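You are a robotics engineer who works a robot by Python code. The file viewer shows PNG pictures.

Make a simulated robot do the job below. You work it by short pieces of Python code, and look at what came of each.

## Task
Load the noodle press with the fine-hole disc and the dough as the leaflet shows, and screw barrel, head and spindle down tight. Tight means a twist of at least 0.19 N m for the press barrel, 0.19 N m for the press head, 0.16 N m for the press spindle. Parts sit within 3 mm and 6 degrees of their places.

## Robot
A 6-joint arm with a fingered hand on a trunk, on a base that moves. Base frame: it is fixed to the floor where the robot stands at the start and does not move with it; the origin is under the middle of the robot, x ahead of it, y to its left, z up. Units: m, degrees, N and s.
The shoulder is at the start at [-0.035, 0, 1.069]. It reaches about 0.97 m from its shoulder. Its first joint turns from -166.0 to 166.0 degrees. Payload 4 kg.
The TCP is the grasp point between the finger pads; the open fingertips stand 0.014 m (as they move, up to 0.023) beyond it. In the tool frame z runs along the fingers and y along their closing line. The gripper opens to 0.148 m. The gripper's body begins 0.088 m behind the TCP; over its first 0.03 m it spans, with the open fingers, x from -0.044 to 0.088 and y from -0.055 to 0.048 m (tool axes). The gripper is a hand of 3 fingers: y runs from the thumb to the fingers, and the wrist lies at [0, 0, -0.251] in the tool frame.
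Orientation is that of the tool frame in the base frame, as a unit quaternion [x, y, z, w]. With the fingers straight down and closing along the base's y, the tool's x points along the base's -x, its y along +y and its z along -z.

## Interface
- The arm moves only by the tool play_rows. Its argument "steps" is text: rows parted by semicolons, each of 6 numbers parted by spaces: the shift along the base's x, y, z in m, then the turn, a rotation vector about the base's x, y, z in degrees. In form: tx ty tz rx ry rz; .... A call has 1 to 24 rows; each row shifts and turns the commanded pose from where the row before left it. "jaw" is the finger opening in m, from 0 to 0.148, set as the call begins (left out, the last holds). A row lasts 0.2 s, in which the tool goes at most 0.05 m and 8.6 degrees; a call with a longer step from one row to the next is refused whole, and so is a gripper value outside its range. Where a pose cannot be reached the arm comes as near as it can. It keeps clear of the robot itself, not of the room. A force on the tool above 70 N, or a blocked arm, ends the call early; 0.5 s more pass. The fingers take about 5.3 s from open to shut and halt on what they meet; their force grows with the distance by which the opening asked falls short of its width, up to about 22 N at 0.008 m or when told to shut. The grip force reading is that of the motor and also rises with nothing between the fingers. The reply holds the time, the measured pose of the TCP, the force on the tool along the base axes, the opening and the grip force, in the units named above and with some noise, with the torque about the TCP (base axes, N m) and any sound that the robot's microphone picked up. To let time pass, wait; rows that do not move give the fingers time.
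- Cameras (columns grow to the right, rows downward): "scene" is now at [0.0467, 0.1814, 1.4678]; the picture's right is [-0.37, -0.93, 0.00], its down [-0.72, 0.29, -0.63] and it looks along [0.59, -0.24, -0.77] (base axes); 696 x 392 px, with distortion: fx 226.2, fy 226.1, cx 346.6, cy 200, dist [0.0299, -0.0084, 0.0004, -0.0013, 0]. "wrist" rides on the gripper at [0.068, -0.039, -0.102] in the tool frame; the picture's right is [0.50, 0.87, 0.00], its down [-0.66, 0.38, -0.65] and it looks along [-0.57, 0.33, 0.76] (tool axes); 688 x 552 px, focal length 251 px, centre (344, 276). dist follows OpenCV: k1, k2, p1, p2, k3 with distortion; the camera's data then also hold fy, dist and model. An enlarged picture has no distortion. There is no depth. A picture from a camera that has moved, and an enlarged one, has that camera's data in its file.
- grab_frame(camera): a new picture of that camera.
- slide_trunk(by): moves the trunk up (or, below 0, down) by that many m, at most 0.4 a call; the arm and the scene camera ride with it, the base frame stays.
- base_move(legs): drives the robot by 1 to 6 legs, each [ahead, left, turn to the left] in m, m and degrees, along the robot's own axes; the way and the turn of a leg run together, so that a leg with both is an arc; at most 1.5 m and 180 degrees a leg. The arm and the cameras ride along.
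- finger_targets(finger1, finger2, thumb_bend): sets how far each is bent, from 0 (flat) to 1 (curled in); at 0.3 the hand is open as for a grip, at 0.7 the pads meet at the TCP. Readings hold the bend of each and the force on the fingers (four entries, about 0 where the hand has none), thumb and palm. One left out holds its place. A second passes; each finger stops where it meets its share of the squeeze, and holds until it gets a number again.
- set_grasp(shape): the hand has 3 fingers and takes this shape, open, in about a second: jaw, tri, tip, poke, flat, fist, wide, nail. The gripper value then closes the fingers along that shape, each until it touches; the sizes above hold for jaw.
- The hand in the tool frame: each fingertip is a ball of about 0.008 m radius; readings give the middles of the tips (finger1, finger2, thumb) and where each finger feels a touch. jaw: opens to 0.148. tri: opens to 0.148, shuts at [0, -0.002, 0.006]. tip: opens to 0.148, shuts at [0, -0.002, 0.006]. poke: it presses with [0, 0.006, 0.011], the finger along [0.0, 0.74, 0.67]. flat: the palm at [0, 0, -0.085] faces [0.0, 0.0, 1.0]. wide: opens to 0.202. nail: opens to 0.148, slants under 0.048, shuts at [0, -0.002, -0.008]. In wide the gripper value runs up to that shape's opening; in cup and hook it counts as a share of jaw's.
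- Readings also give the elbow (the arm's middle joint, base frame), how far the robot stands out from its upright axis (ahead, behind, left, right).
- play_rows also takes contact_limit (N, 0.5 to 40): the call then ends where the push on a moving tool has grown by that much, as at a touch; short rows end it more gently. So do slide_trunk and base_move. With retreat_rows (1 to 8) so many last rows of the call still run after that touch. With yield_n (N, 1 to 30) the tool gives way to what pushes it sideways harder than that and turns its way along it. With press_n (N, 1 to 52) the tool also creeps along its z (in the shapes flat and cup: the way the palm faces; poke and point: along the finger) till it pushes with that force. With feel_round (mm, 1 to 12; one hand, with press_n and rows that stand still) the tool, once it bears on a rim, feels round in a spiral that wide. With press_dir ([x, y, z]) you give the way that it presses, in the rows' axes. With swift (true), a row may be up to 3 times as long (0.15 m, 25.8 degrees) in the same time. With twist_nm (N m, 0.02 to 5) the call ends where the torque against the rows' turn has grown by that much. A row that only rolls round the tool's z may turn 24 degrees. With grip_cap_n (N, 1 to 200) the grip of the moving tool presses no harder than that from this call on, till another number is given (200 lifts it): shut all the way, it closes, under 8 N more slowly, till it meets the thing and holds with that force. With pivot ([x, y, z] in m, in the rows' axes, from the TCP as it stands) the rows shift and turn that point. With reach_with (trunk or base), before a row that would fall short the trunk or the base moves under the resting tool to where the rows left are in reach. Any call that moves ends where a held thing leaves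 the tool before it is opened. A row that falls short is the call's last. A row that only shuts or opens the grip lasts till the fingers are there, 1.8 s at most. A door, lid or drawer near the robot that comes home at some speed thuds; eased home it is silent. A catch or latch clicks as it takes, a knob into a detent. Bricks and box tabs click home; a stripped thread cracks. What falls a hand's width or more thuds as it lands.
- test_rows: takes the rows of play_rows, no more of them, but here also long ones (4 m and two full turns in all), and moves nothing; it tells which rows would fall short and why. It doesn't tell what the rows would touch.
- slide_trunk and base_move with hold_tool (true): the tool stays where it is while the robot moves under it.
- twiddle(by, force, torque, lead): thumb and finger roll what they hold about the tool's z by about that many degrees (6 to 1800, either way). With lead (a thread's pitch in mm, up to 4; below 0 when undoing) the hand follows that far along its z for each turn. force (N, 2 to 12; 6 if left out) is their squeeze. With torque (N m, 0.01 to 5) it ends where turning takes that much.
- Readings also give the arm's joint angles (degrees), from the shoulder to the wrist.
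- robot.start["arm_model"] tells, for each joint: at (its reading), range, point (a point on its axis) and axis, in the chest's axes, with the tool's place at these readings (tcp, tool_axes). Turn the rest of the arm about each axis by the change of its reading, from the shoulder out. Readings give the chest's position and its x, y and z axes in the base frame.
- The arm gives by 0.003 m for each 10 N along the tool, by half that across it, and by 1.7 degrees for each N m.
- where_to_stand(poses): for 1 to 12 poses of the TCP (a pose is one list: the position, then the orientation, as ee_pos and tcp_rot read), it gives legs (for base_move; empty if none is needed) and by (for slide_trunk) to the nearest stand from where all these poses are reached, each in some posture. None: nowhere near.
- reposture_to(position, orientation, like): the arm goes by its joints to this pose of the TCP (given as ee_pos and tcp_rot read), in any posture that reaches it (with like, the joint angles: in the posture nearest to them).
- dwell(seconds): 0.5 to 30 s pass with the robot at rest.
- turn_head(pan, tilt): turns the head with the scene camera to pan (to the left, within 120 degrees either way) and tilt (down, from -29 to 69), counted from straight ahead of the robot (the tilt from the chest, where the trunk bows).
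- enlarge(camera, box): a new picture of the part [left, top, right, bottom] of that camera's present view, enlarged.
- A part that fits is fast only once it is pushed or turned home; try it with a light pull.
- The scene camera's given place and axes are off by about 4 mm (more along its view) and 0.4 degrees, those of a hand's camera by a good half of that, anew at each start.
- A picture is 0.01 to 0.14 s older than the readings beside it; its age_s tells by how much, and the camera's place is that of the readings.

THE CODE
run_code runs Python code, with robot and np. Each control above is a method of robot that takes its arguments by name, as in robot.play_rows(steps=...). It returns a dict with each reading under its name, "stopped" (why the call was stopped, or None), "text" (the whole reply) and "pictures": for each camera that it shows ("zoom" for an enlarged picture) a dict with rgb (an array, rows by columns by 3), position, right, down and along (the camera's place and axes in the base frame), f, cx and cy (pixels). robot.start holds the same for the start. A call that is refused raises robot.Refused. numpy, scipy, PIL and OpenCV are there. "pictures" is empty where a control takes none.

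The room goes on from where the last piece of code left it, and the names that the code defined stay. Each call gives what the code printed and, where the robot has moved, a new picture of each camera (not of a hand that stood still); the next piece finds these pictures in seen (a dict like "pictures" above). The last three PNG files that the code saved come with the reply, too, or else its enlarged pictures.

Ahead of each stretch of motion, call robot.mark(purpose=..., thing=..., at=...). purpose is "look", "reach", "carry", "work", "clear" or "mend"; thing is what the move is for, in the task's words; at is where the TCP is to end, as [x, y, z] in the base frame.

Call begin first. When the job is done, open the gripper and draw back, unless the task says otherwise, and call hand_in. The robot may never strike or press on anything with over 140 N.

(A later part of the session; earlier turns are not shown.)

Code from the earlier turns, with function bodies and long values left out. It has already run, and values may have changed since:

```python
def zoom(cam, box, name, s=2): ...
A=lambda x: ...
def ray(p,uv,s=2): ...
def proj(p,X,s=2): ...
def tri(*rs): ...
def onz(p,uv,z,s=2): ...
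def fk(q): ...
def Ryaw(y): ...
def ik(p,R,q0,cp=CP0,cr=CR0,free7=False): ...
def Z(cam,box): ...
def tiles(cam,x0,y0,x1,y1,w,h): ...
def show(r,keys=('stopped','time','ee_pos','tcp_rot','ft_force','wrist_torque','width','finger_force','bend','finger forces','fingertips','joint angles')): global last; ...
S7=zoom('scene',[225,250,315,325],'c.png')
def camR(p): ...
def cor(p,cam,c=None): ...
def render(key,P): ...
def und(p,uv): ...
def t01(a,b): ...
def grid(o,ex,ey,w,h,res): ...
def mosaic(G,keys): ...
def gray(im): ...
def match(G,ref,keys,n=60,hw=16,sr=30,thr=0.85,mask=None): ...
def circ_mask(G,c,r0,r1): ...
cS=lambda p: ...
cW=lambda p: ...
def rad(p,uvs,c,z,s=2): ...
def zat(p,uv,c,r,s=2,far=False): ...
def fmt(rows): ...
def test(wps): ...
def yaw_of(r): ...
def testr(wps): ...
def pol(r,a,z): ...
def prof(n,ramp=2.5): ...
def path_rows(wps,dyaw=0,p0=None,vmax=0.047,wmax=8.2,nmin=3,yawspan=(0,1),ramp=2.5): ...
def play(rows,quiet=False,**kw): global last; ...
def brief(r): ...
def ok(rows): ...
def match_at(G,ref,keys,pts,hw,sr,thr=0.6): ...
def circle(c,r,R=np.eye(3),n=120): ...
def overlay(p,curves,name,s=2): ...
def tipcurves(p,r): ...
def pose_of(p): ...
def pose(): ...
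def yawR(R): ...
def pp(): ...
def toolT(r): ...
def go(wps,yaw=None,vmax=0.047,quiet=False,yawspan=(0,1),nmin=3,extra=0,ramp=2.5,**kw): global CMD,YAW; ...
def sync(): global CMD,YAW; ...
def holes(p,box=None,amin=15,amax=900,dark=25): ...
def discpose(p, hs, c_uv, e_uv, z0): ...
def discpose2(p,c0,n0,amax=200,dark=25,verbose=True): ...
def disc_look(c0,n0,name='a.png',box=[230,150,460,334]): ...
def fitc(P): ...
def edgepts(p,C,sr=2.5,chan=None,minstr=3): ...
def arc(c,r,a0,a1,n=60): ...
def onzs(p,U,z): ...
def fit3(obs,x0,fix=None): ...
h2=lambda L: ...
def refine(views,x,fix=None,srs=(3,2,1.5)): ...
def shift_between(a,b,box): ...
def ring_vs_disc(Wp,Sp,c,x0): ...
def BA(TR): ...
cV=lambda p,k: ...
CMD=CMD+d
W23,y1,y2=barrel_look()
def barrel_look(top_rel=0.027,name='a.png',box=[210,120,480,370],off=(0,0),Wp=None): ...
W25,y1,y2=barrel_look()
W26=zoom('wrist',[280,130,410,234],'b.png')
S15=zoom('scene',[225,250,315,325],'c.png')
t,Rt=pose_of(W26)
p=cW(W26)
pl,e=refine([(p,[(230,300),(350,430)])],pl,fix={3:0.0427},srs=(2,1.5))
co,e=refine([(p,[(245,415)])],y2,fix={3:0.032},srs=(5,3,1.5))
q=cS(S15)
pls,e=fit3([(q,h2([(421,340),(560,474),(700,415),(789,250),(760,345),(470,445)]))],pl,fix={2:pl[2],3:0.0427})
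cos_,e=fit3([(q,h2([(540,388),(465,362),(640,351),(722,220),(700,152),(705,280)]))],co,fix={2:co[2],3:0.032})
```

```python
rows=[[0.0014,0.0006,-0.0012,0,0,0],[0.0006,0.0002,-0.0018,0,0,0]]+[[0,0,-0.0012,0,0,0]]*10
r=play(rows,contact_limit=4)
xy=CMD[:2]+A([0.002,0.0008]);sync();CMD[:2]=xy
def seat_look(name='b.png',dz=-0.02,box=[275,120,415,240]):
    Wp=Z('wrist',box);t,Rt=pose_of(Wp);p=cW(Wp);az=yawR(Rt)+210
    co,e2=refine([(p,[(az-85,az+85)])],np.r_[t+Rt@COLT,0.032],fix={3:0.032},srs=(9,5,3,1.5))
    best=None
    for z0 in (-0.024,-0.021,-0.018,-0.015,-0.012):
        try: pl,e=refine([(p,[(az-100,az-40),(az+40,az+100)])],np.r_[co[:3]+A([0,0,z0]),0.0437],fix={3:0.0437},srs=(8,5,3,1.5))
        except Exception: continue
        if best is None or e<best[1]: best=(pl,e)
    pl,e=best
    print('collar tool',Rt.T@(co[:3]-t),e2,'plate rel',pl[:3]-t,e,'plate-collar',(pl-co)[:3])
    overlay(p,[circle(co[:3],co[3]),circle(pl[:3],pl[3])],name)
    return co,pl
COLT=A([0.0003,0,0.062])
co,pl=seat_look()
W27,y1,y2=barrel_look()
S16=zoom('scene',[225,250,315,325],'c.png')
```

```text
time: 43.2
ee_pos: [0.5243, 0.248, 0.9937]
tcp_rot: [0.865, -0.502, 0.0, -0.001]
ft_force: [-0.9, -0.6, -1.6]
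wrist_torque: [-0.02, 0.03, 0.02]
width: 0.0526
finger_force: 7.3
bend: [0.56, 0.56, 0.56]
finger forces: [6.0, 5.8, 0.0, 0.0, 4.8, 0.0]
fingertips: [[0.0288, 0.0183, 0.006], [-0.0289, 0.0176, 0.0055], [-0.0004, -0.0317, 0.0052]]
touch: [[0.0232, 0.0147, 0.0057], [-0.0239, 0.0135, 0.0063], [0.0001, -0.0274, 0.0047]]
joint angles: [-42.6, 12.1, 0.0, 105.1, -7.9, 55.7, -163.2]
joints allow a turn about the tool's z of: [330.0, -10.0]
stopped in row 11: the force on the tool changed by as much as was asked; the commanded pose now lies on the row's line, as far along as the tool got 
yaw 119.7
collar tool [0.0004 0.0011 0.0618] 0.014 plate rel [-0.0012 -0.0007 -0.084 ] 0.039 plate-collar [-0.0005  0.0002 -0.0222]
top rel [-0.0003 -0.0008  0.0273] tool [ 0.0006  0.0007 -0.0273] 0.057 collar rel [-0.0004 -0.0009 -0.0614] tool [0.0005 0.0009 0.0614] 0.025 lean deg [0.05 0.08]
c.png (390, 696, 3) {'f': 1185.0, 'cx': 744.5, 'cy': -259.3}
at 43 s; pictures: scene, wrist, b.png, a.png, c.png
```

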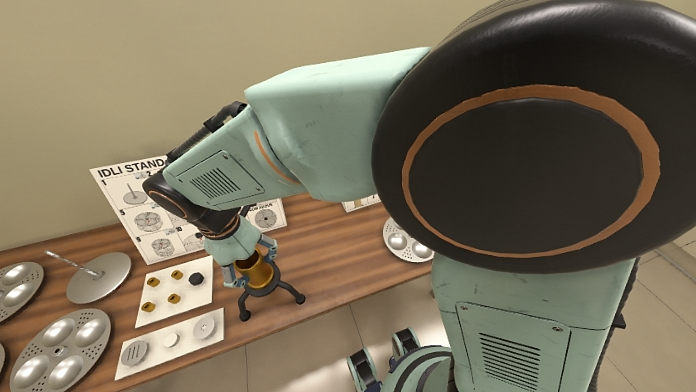

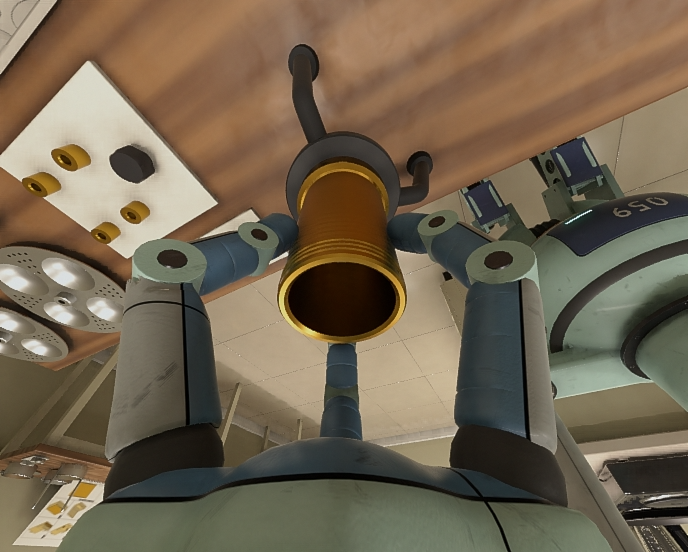

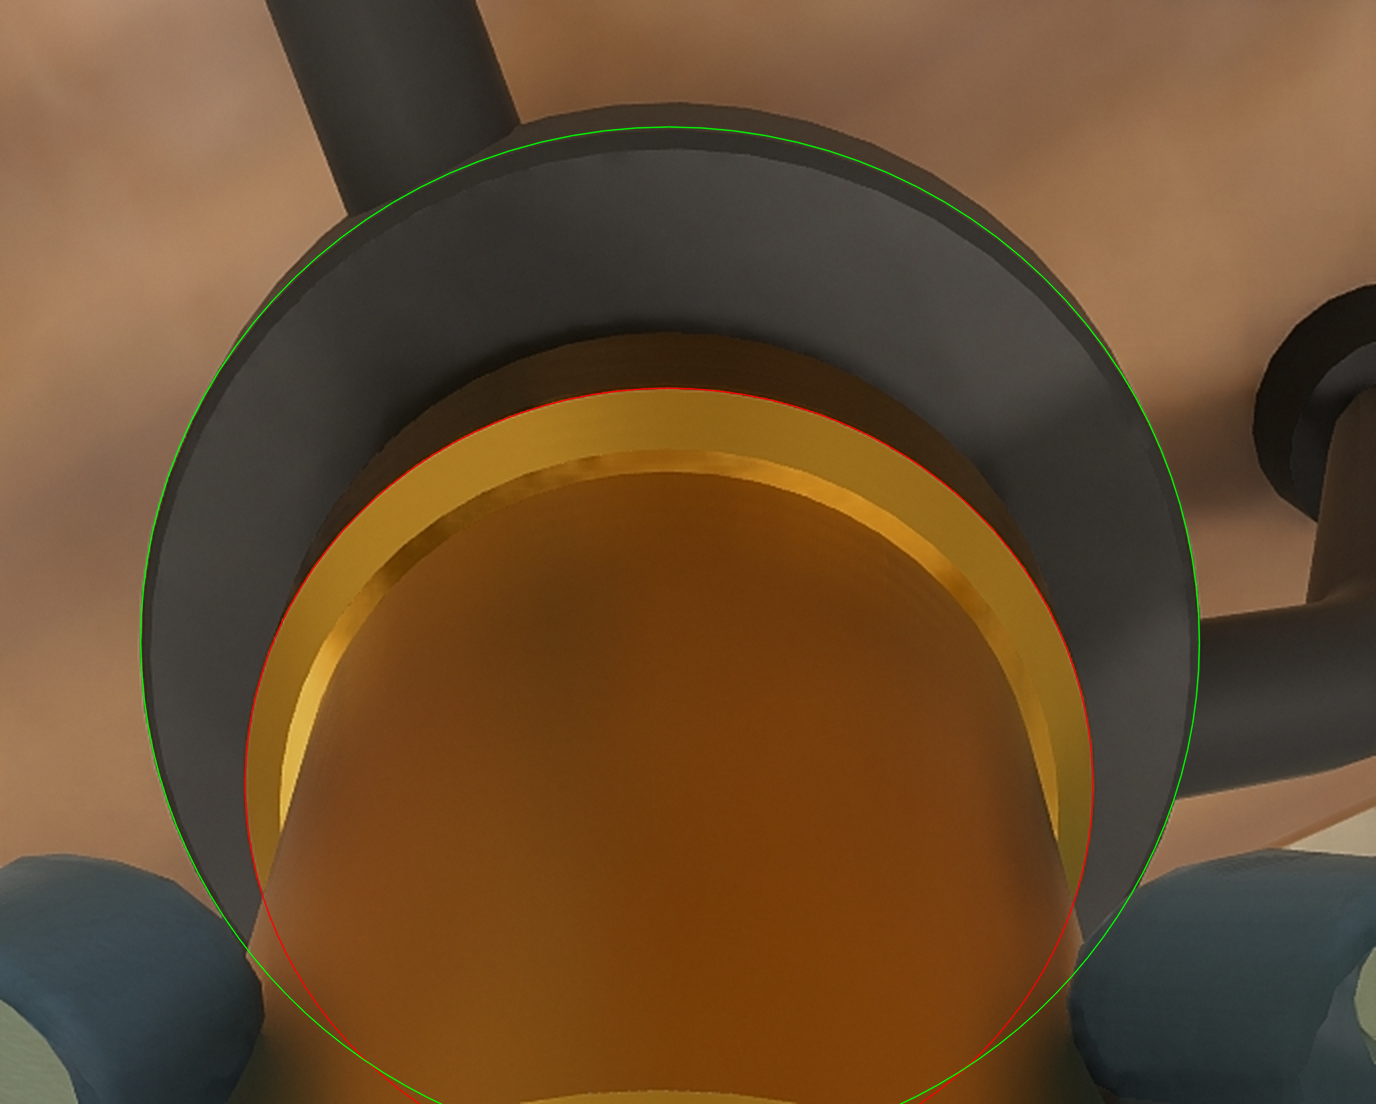

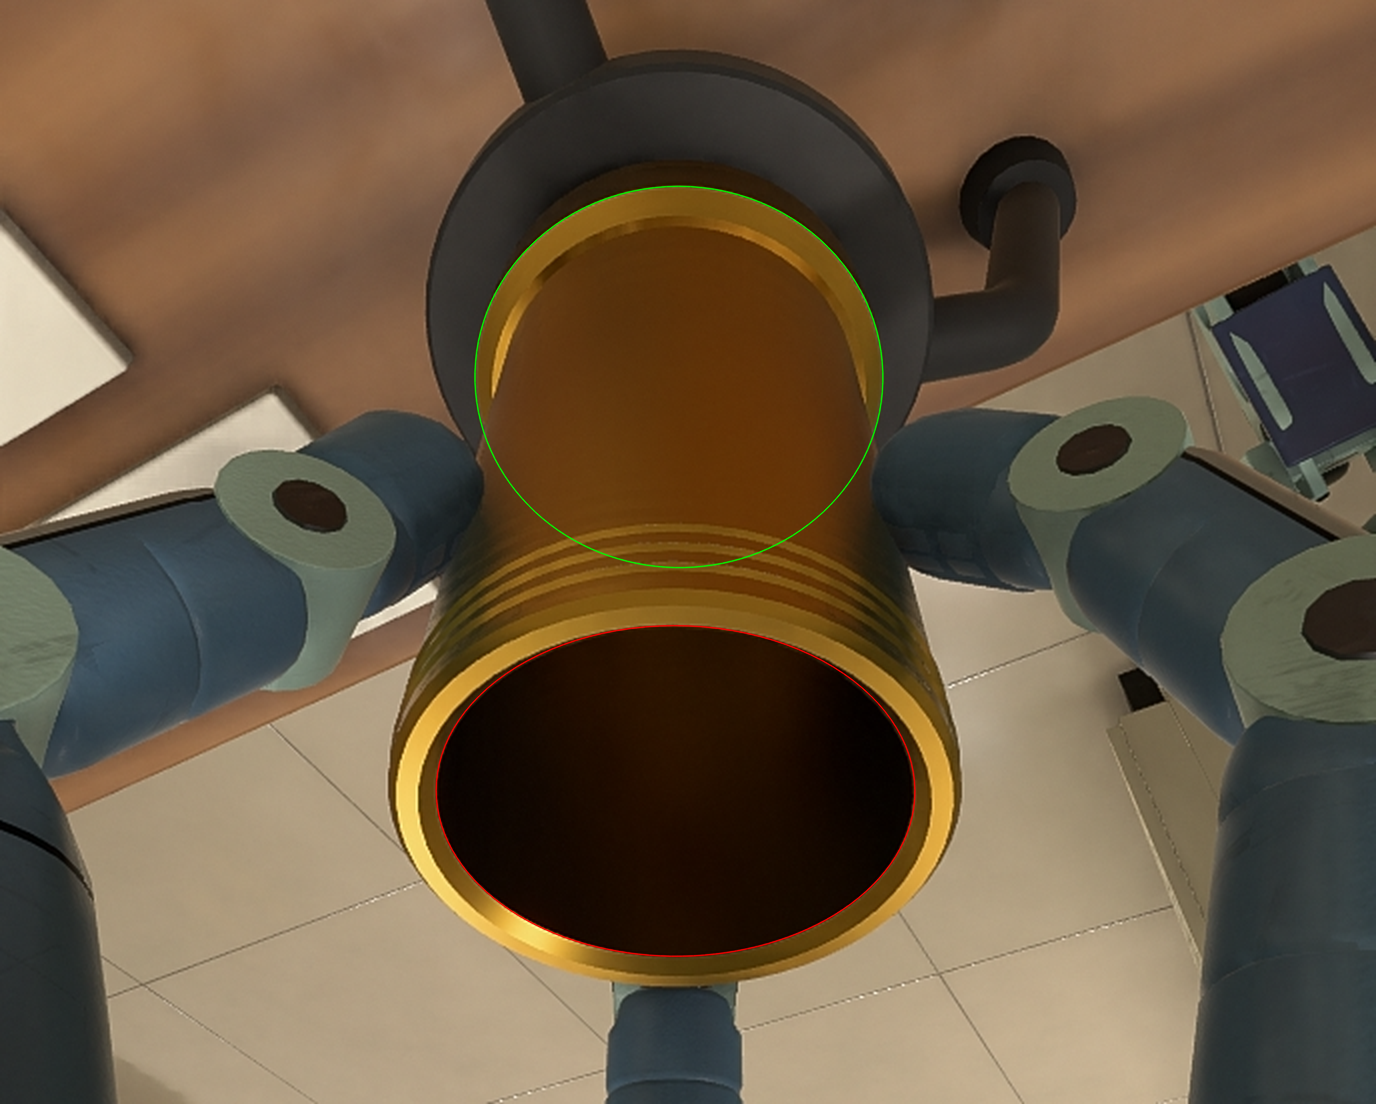

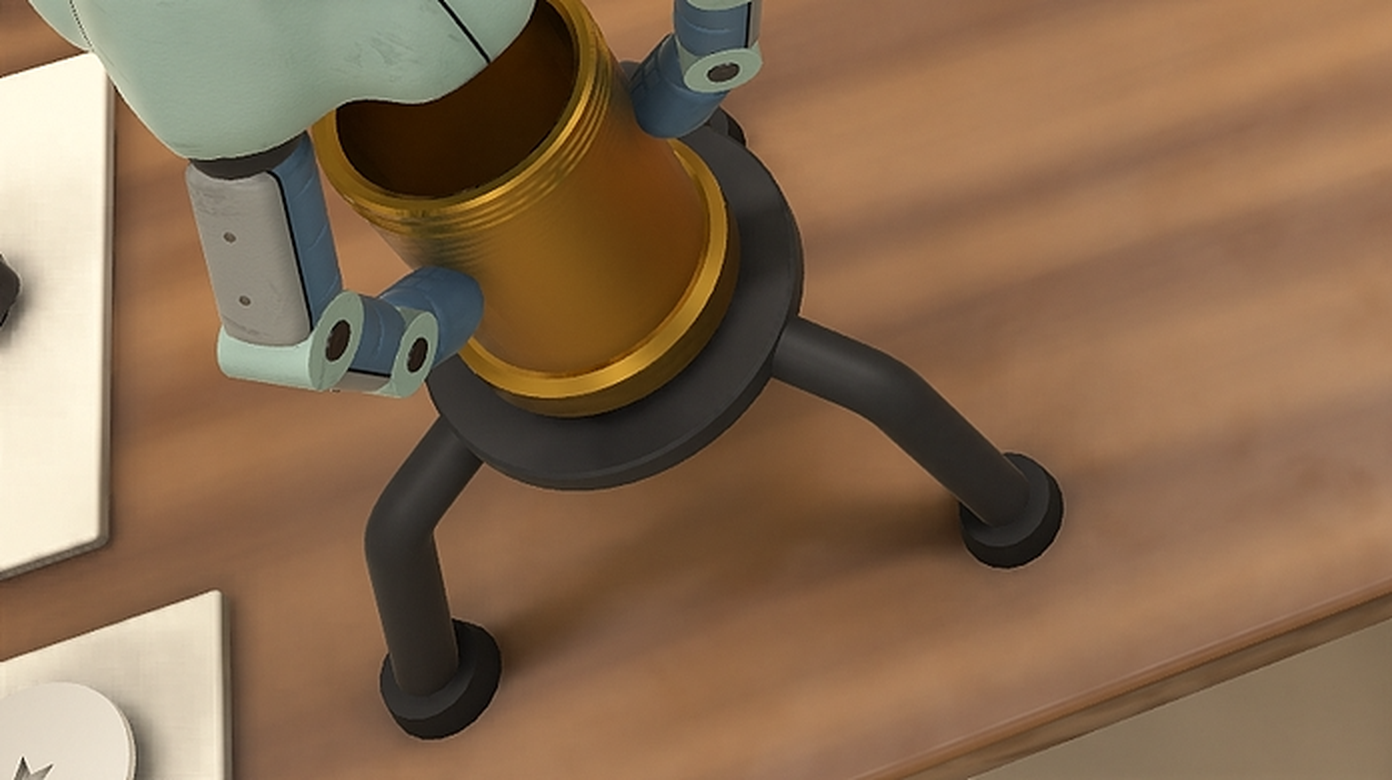

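```python
robot.mark(purpose='work',thing='press barrel',at=[0.5245,0.2475,0.987])
rows=[[-0.0007,-0.0008,-0.0008,0,0,0],[0,0,0,0,0,-6],[0,0,0,0,0,-12]]+[[0,0,0,0,0,-18]]*16+[[0,0,0,0,0,-12],[0,0,0,0,0,-6]]
print(ok(rows))
r=play(rows,press_n=3,twist_nm=0.25)
t,Rt=pp()
co,pl=seat_look()
S17=zoom('scene',[225,250,315,325],'c.png')
```

```text
True
time: 47.9
ee_pos: [0.5246, 0.2491, 0.9911]
tcp_rot: [0.978, -0.21, 0.002, -0.003]
ft_force: [-3.2, 1.3, 0.1]
wrist_torque: [0.01, 0.07, 0.05]
width: 0.0526
finger_force: 7.2
bend: [0.56, 0.56, 0.56]
finger forces: [5.7, 6.7, 0.0, 0.0, 5.4, 0.0]
fingertips: [[0.029, 0.0165, 0.0055], [-0.0289, 0.0168, 0.0066], [-0.0004, -0.0332, 0.0047]]
touch: [[0.0246, 0.0134, 0.0047], [-0.0249, 0.0134, 0.0054], [0.0, -0.027, 0.0048]]
joint angles: [-42.5, 12.1, 0.0, 105.6, -8.0, 55.0, 161.0]
joints allow a turn about the tool's z of: [10.0, -330.0] 
yaw 155.8
TCP [0.5264 0.248  0.9916] yaw 155.6 axis deg [0.32 0.29]
collar tool [-0.0001  0.0005  0.0616] 0.013 plate rel [-0.0007 -0.0001 -0.0809] 0.02 plate-collar [-0.0007 -0.     -0.0193]
c.png (390, 696, 3) {'f': 1185.0, 'cx': 744.5, 'cy': -259.3}
at 48 s; pictures: scene, wrist, b.png, c.png
```

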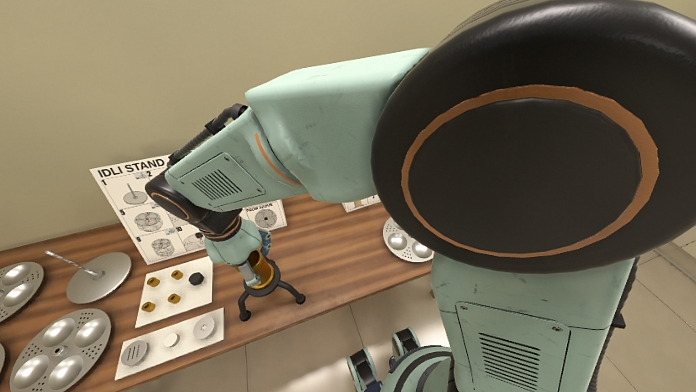

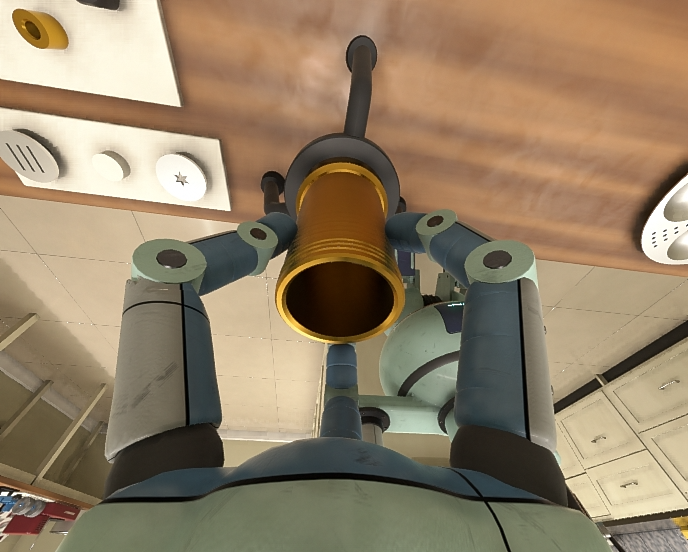

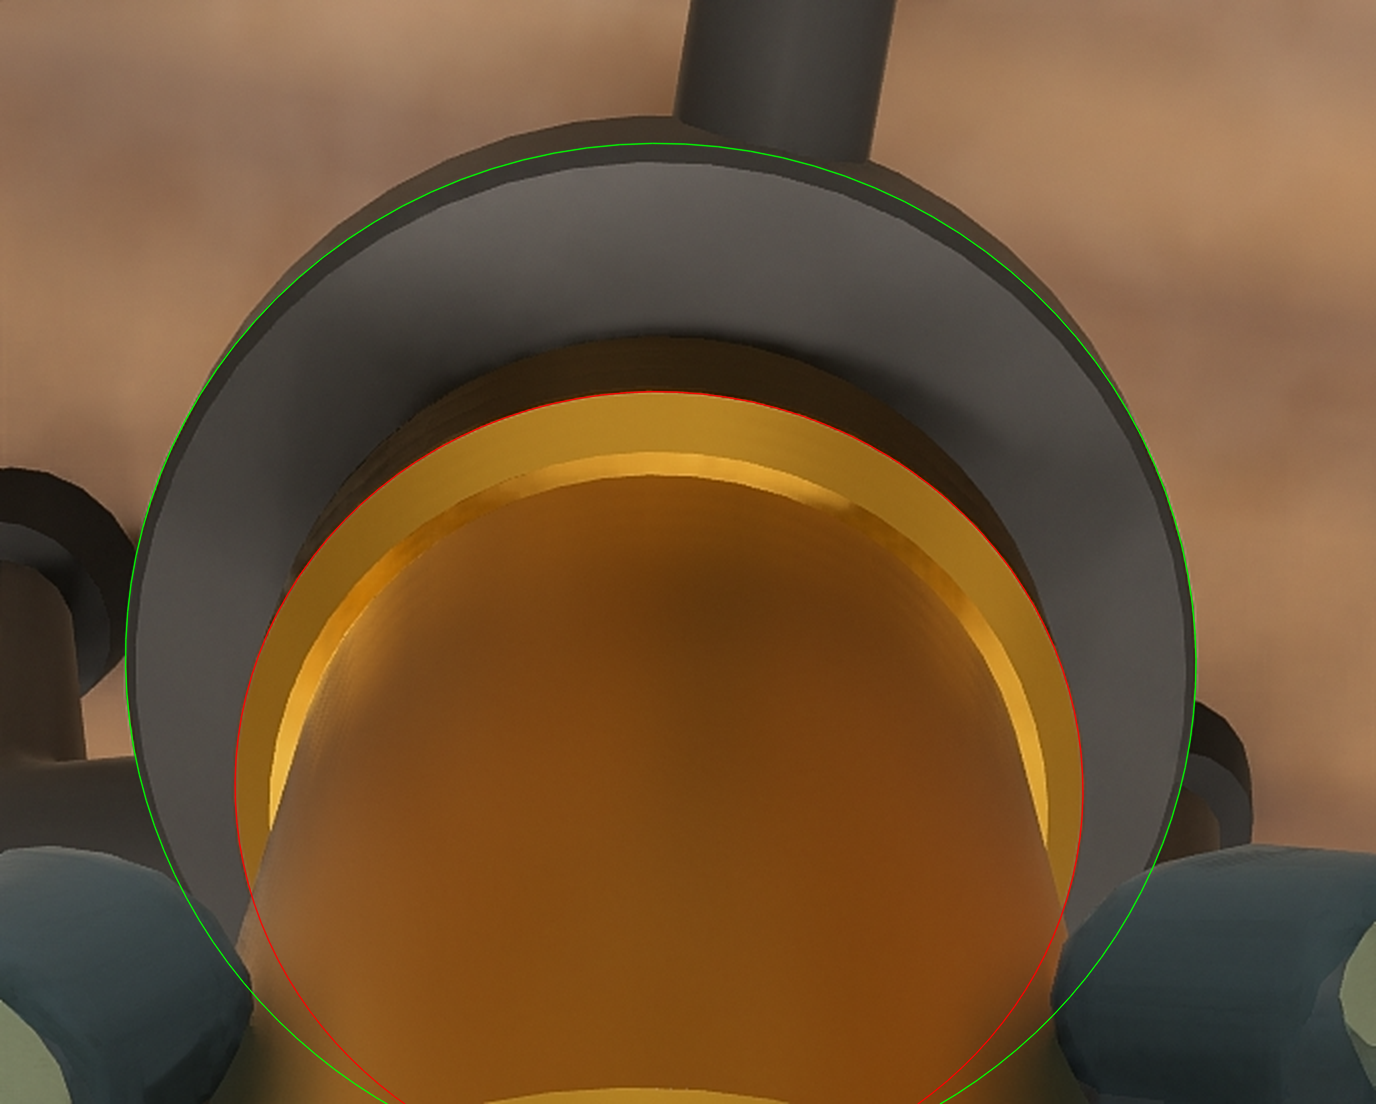

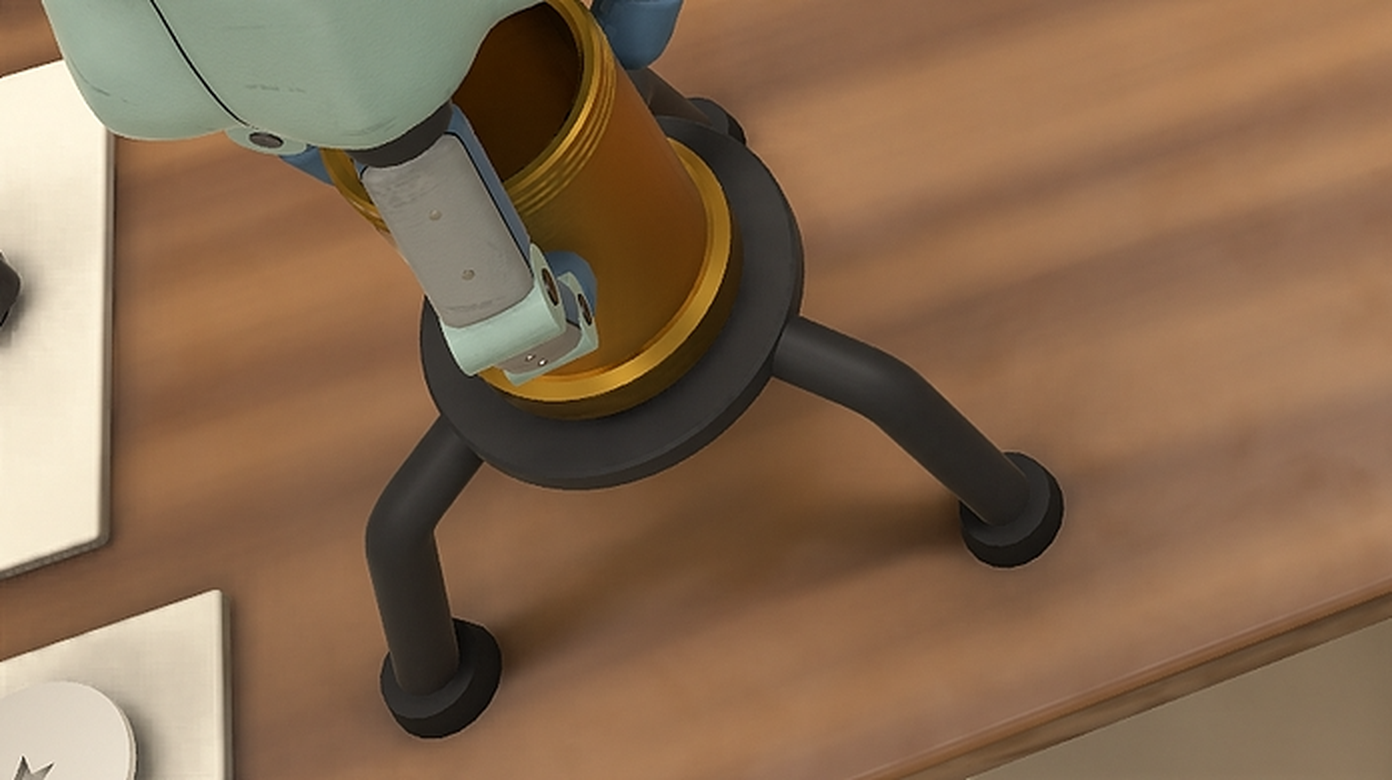

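```python
def turn_rows(total,rate,ramp=2.0):
    for n in range(2,100):
        d=np.diff(prof(n,ramp))*total
        if abs(d).max()<=rate: break
    R=np.zeros((n,6));R[:,5]=d;return R
def rewind(deg,jaw,shift=(0,0,0),wait=2):
    rows=np.vstack([np.tile(np.r_[A(shift)/wait,0,0,0],(wait,1)),turn_rows(deg,23.5)])
    assert ok(rows)
    return play(rows,jaw=jaw,quiet=True)
def line(r): print({k:r.get(k) for k in ('stopped','time','ee_pos','ft_force','mean force','wrist_torque','width','finger forces')},'j7',r['joint angles'][6],[l for l in r['text'].split('\n') if 'sound' in l or 'hear' in l])
r=rewind(324,0.064,(-0.0008,0.0002,0));line(r)
co,pl=seat_look()
r=play([[0]*6]*2,jaw=0.044,grip_cap_n=8,quiet=True);line(r)
r=play(turn_rows(-324,17),press_n=3,twist_nm=0.2)
t,Rt=pp()
co,pl=seat_look()
S17=zoom('scene',[225,250,315,325],'c.png')
```

```text
{'stopped': None, 'time': 52.9, 'ee_pos': [0.5242, 0.2488, 0.9912], 'ft_force': [0.0, -0.2, -1.0], 'mean force': None, 'wrist_torque': [-0.01, 0.01, -0.01], 'width': 0.0643, 'finger forces': [0.1, 0.0, 0.0, 0.1, 0.0, 0.0]} j7 -163.0 []
collar tool [-0.      0.0001  0.0616] 0.013 plate rel [-0.0003  0.0002 -0.081 ] 0.033 plate-collar [-0.0005  0.0003 -0.0194]
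{'stopped': None, 'time': 54.1, 'ee_pos': [0.5247, 0.249, 0.9913], 'ft_force': [0.1, 0.7, -0.4], 'mean force': [0.94, 0.42, 0.3], 'wrist_torque': [-0.02, 0.0, 0.0], 'width': 0.0514, 'finger forces': [6.1, 6.5, 0.0, 0.0, 7.7, 0.1]} j7 -162.8 []
time: 59.0
ee_pos: [0.523, 0.2484, 0.9887]
tcp_rot: [0.978, -0.209, 0.001, 0.0]
ft_force: [1.4, 0.5, 2.3]
wrist_torque: [0.0, -0.03, 0.05]
width: 0.0506
finger_force: 7.8
bend: [0.56, 0.56, 0.56]
finger forces: [6.0, 7.6, 0.0, 0.1, 8.4, 0.0]
fingertips: [[0.029, 0.016, 0.006], [-0.0302, 0.016, 0.0058], [0.0, -0.0331, 0.0061]]
touch: [[0.0241, 0.0138, 0.0065], [-0.0246, 0.0129, 0.0067], [-0.0004, -0.0268, 0.0064]]
joint angles: [-42.6, 12.6, 0.0, 105.4, -8.3, 55.1, 161.0]
joints allow a turn about the tool's z of: [10.0, -330.0] 
yaw 155.9
TCP [0.5249 0.2482 0.9887] yaw 155.9 axis deg [ 0.2  -0.11]
collar tool [-0.0002  0.0002  0.0615] 0.014 plate rel [-0.0005 -0.0002 -0.0789] 0.081 plate-collar [-0.0004 -0.     -0.0174]
c.png (390, 696, 3) {'f': 1185.0, 'cx': 744.5, 'cy': -259.3}
at 59 s; pictures: scene, wrist, b.png, c.png
```

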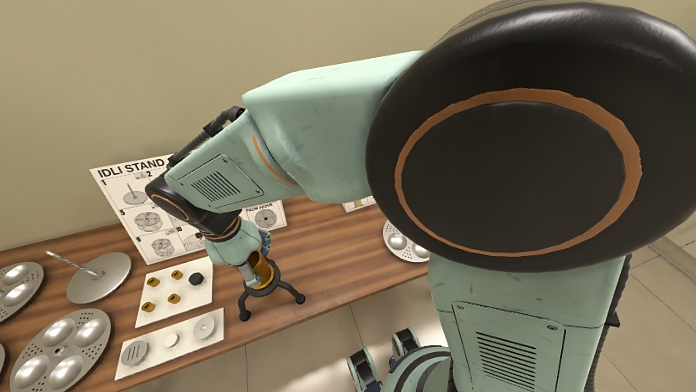

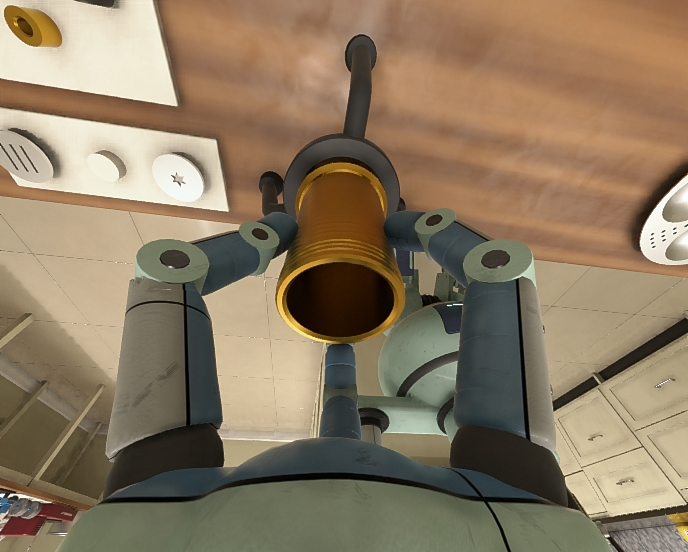

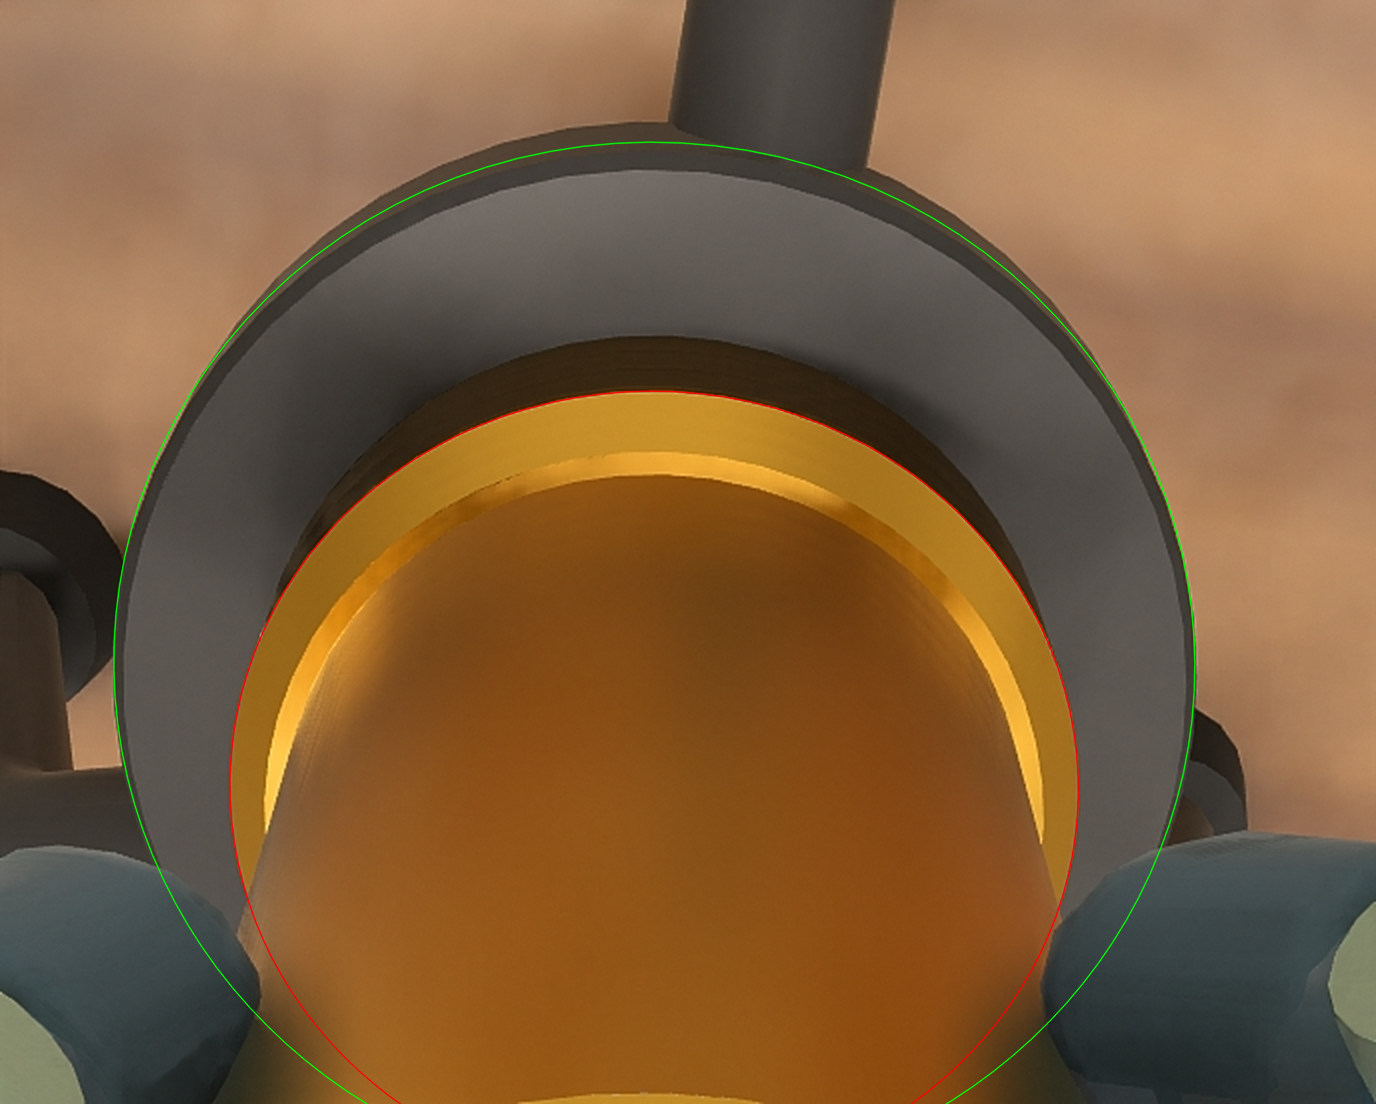

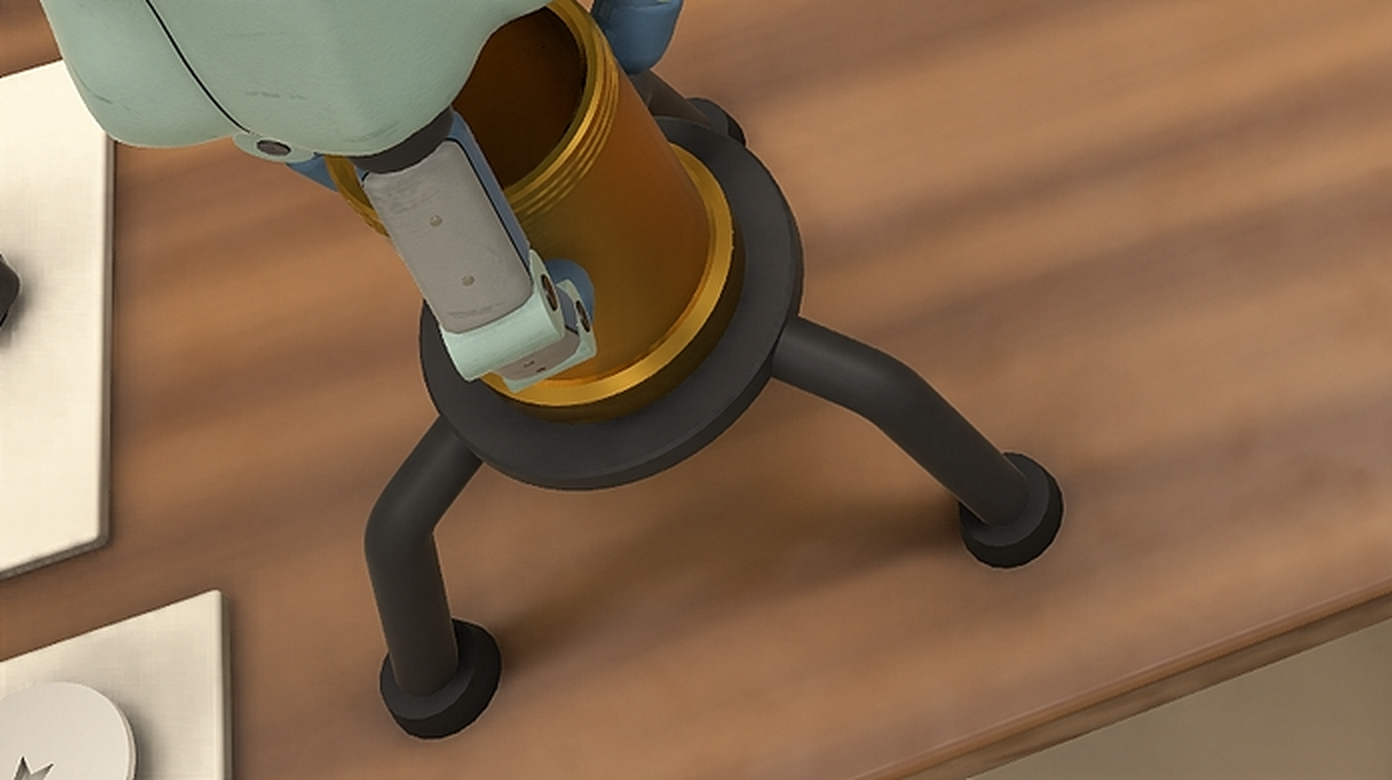

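```python
r=rewind(324,0.064,(0.0002,0,0));line(r)
r=play([[0]*6]*2,jaw=0.044,quiet=True);line(r)
r=play(turn_rows(-216,10),press_n=3,twist_nm=0.15)
if not r['stopped']: r=play(turn_rows(-108,8),press_n=3,twist_nm=0.15)
t,Rt=pp()
co,pl=seat_look()
S18=zoom('scene',[225,250,315,325],'c.png')
print(shift_between(S7,S18,(470,220,540,290)),shift_between(S7,S18,(185,300,260,375)))
```

```text
{'stopped': None, 'time': 63.7, 'ee_pos': [0.5251, 0.2476, 0.9877], 'ft_force': [0.4, -0.3, -0.3], 'mean force': None, 'wrist_torque': [0.02, 0.03, 0.0], 'width': 0.0638, 'finger forces': [0.0, 0.1, 0.0, 0.1, 0.0, 0.0]} j7 -163.0 []
{'stopped': None, 'time': 65.1, 'ee_pos': [0.5254, 0.2475, 0.9874], 'ft_force': [-0.2, -0.4, 0.6], 'mean force': [0.62, -0.17, 0.32], 'wrist_torque': [-0.01, 0.0, 0.03], 'width': 0.0508, 'finger forces': [7.5, 6.5, 0.0, 0.0, 7.8, 0.0]} j7 -163.0 []
time: 67.4
ee_pos: [0.5237, 0.2464, 0.9874]
tcp_rot: [-0.461, 0.888, -0.004, -0.002]
ft_force: [-0.3, -2.3, 0.8]
wrist_torque: [0.0, -0.02, 0.06]
width: 0.0508
finger_force: 8.1
bend: [0.57, 0.56, 0.57]
finger forces: [7.3, 7.6, 0.0, 0.0, 7.6, 0.0]
fingertips: [[0.0291, 0.0158, 0.0057], [-0.0312, 0.0172, 0.0059], [-0.0006, -0.0321, 0.0063]]
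touch: [[0.0232, 0.0138, 0.0059], [-0.0248, 0.0139, 0.0052], [-0.0004, -0.0266, 0.0065]]
joint angles: [-42.6, 12.7, 0.0, 105.6, -8.5, 55.0, -97.8]
joints allow a turn about the tool's z of: [270.0, -70.0]
stopped in row 9: the torque grew by the amount asked; the commanded pose is now the measured one 
yaw 54.9
TCP [0.5241 0.246  0.9881] yaw 54.9 axis deg [ 0.07 -0.46]
collar tool [0.0001 0.0004 0.0651] 0.106 plate rel [-0.0004  0.0014 -0.0763] 0.026 plate-collar [-0.0001  0.0017 -0.0112]
c.png (390, 696, 3) {'f': 1185.0, 'cx': 744.5, 'cy': -259.3}
[-0.6382  0.6607] [-0.5182  0.6363]
at 67 s; pictures: scene, wrist, b.png, c.png
```

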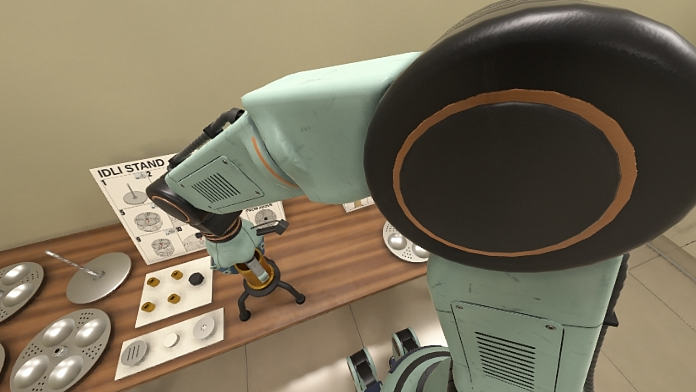

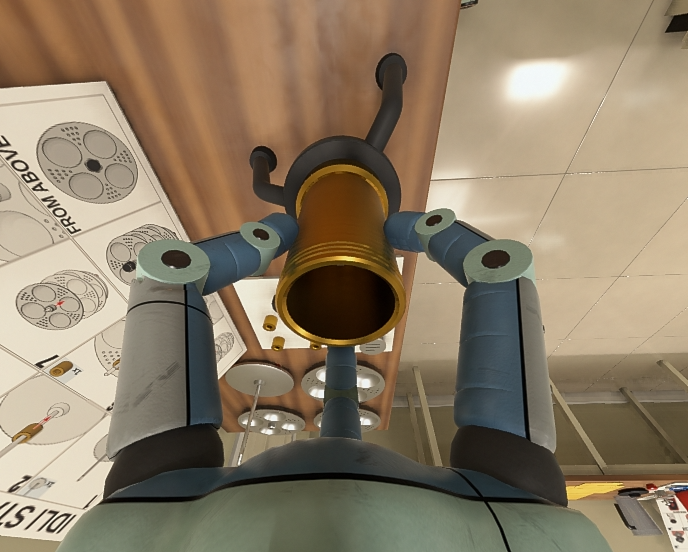

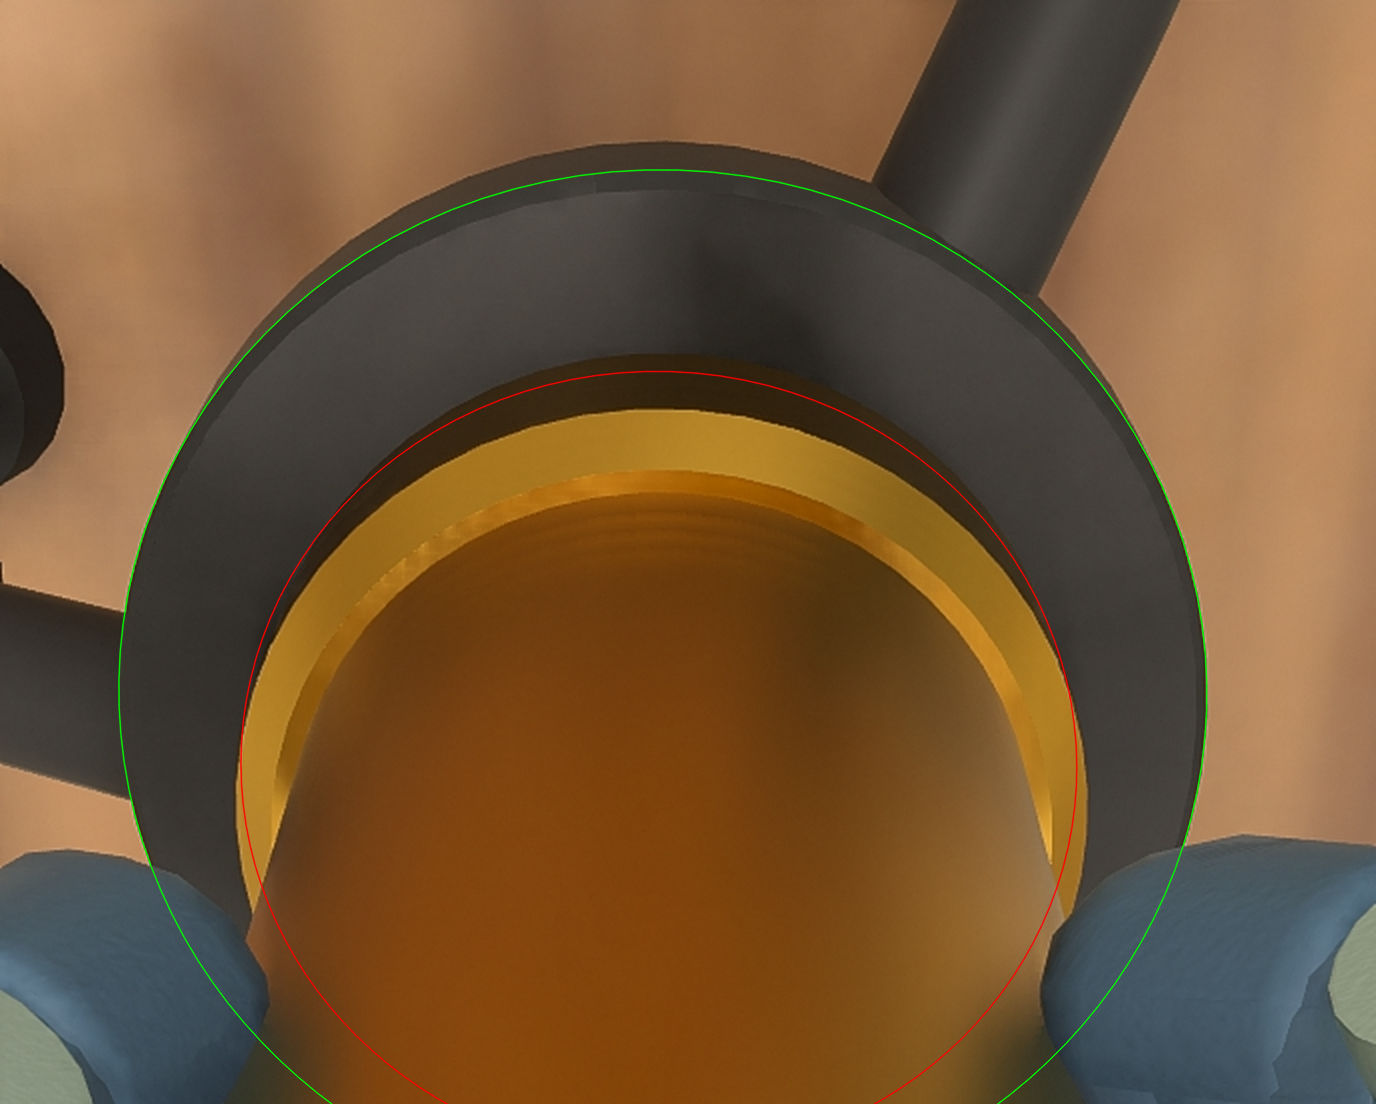

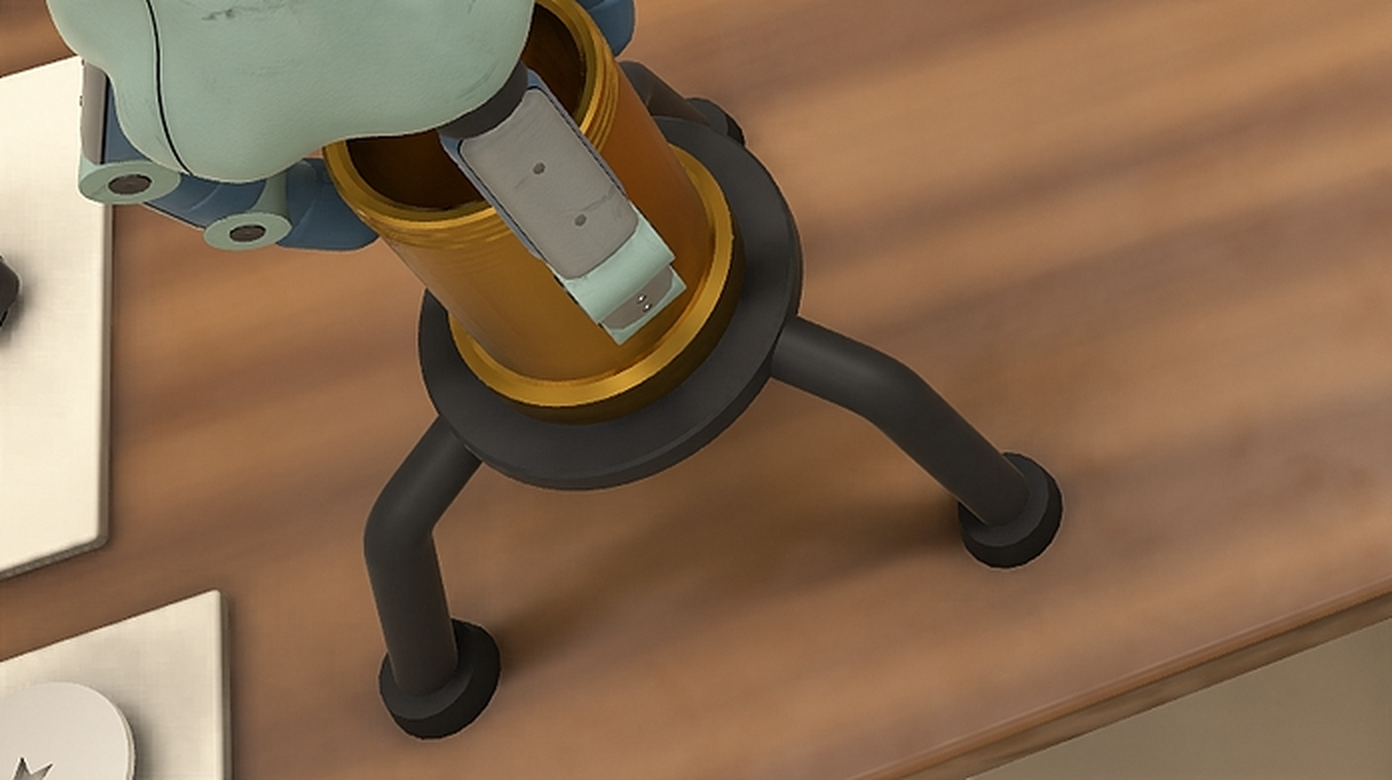

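```python
def feet():
    S=Z('scene',[225,250,315,325]);return np.r_[shift_between(S7,S,(470,220,540,290)),shift_between(S7,S,(185,300,260,375))].round(1)
r=play([[0,0.0005,0,0,0,-1.5],[0,0,0,0,0,-1.5],[0,0,0,0,0,-1.5]],press_n=5,twist_nm=0.33,quiet=True);line(r);print(feet())
r=robot.dwell(seconds=0.5);last=r;brief(r)
```

```text
{'stopped': None, 'time': 68.5, 'ee_pos': [0.5246, 0.249, 0.9853], 'ft_force': [-1.6, -2.4, 5.1], 'mean force': None, 'wrist_torque': [-0.03, 0.01, 0.33], 'width': 0.0511, 'finger forces': [9.1, 6.7, 0.0, 0.0, 9.0, 0.1]} j7 -93.2 []
[-0.7  0.6 -0.4  0.5]
time: 69.0
ee_pos: [0.5245, 0.249, 0.9854]
tcp_rot: [-0.428, 0.904, -0.003, 0.0]
ft_force: [-1.3, -2.5, 5.8]
mean force: [-0.75, -2.14, 5.23]
wrist_torque: [-0.02, 0.02, 0.32]
width: 0.0509
finger_force: 7.9
bend: [0.56, 0.56, 0.57]
finger forces: [8.7, 7.4, 0.1, 0.0, 9.2, 0.1]
fingertips: [[0.0299, 0.0152, 0.0057], [-0.0286, 0.0176, 0.0047], [-0.0006, -0.0321, 0.0063]]
touch: [[0.0246, 0.0127, 0.0063], [-0.0235, 0.0151, 0.006], [0.0001, -0.0276, 0.0061]]
joint angles: [-42.7, 12.8, 0.0, 105.5, -8.6, 54.9, -93.3] 
yaw 50.7
at 69 s; pictures: scene, wrist, 265_zoom.png
```

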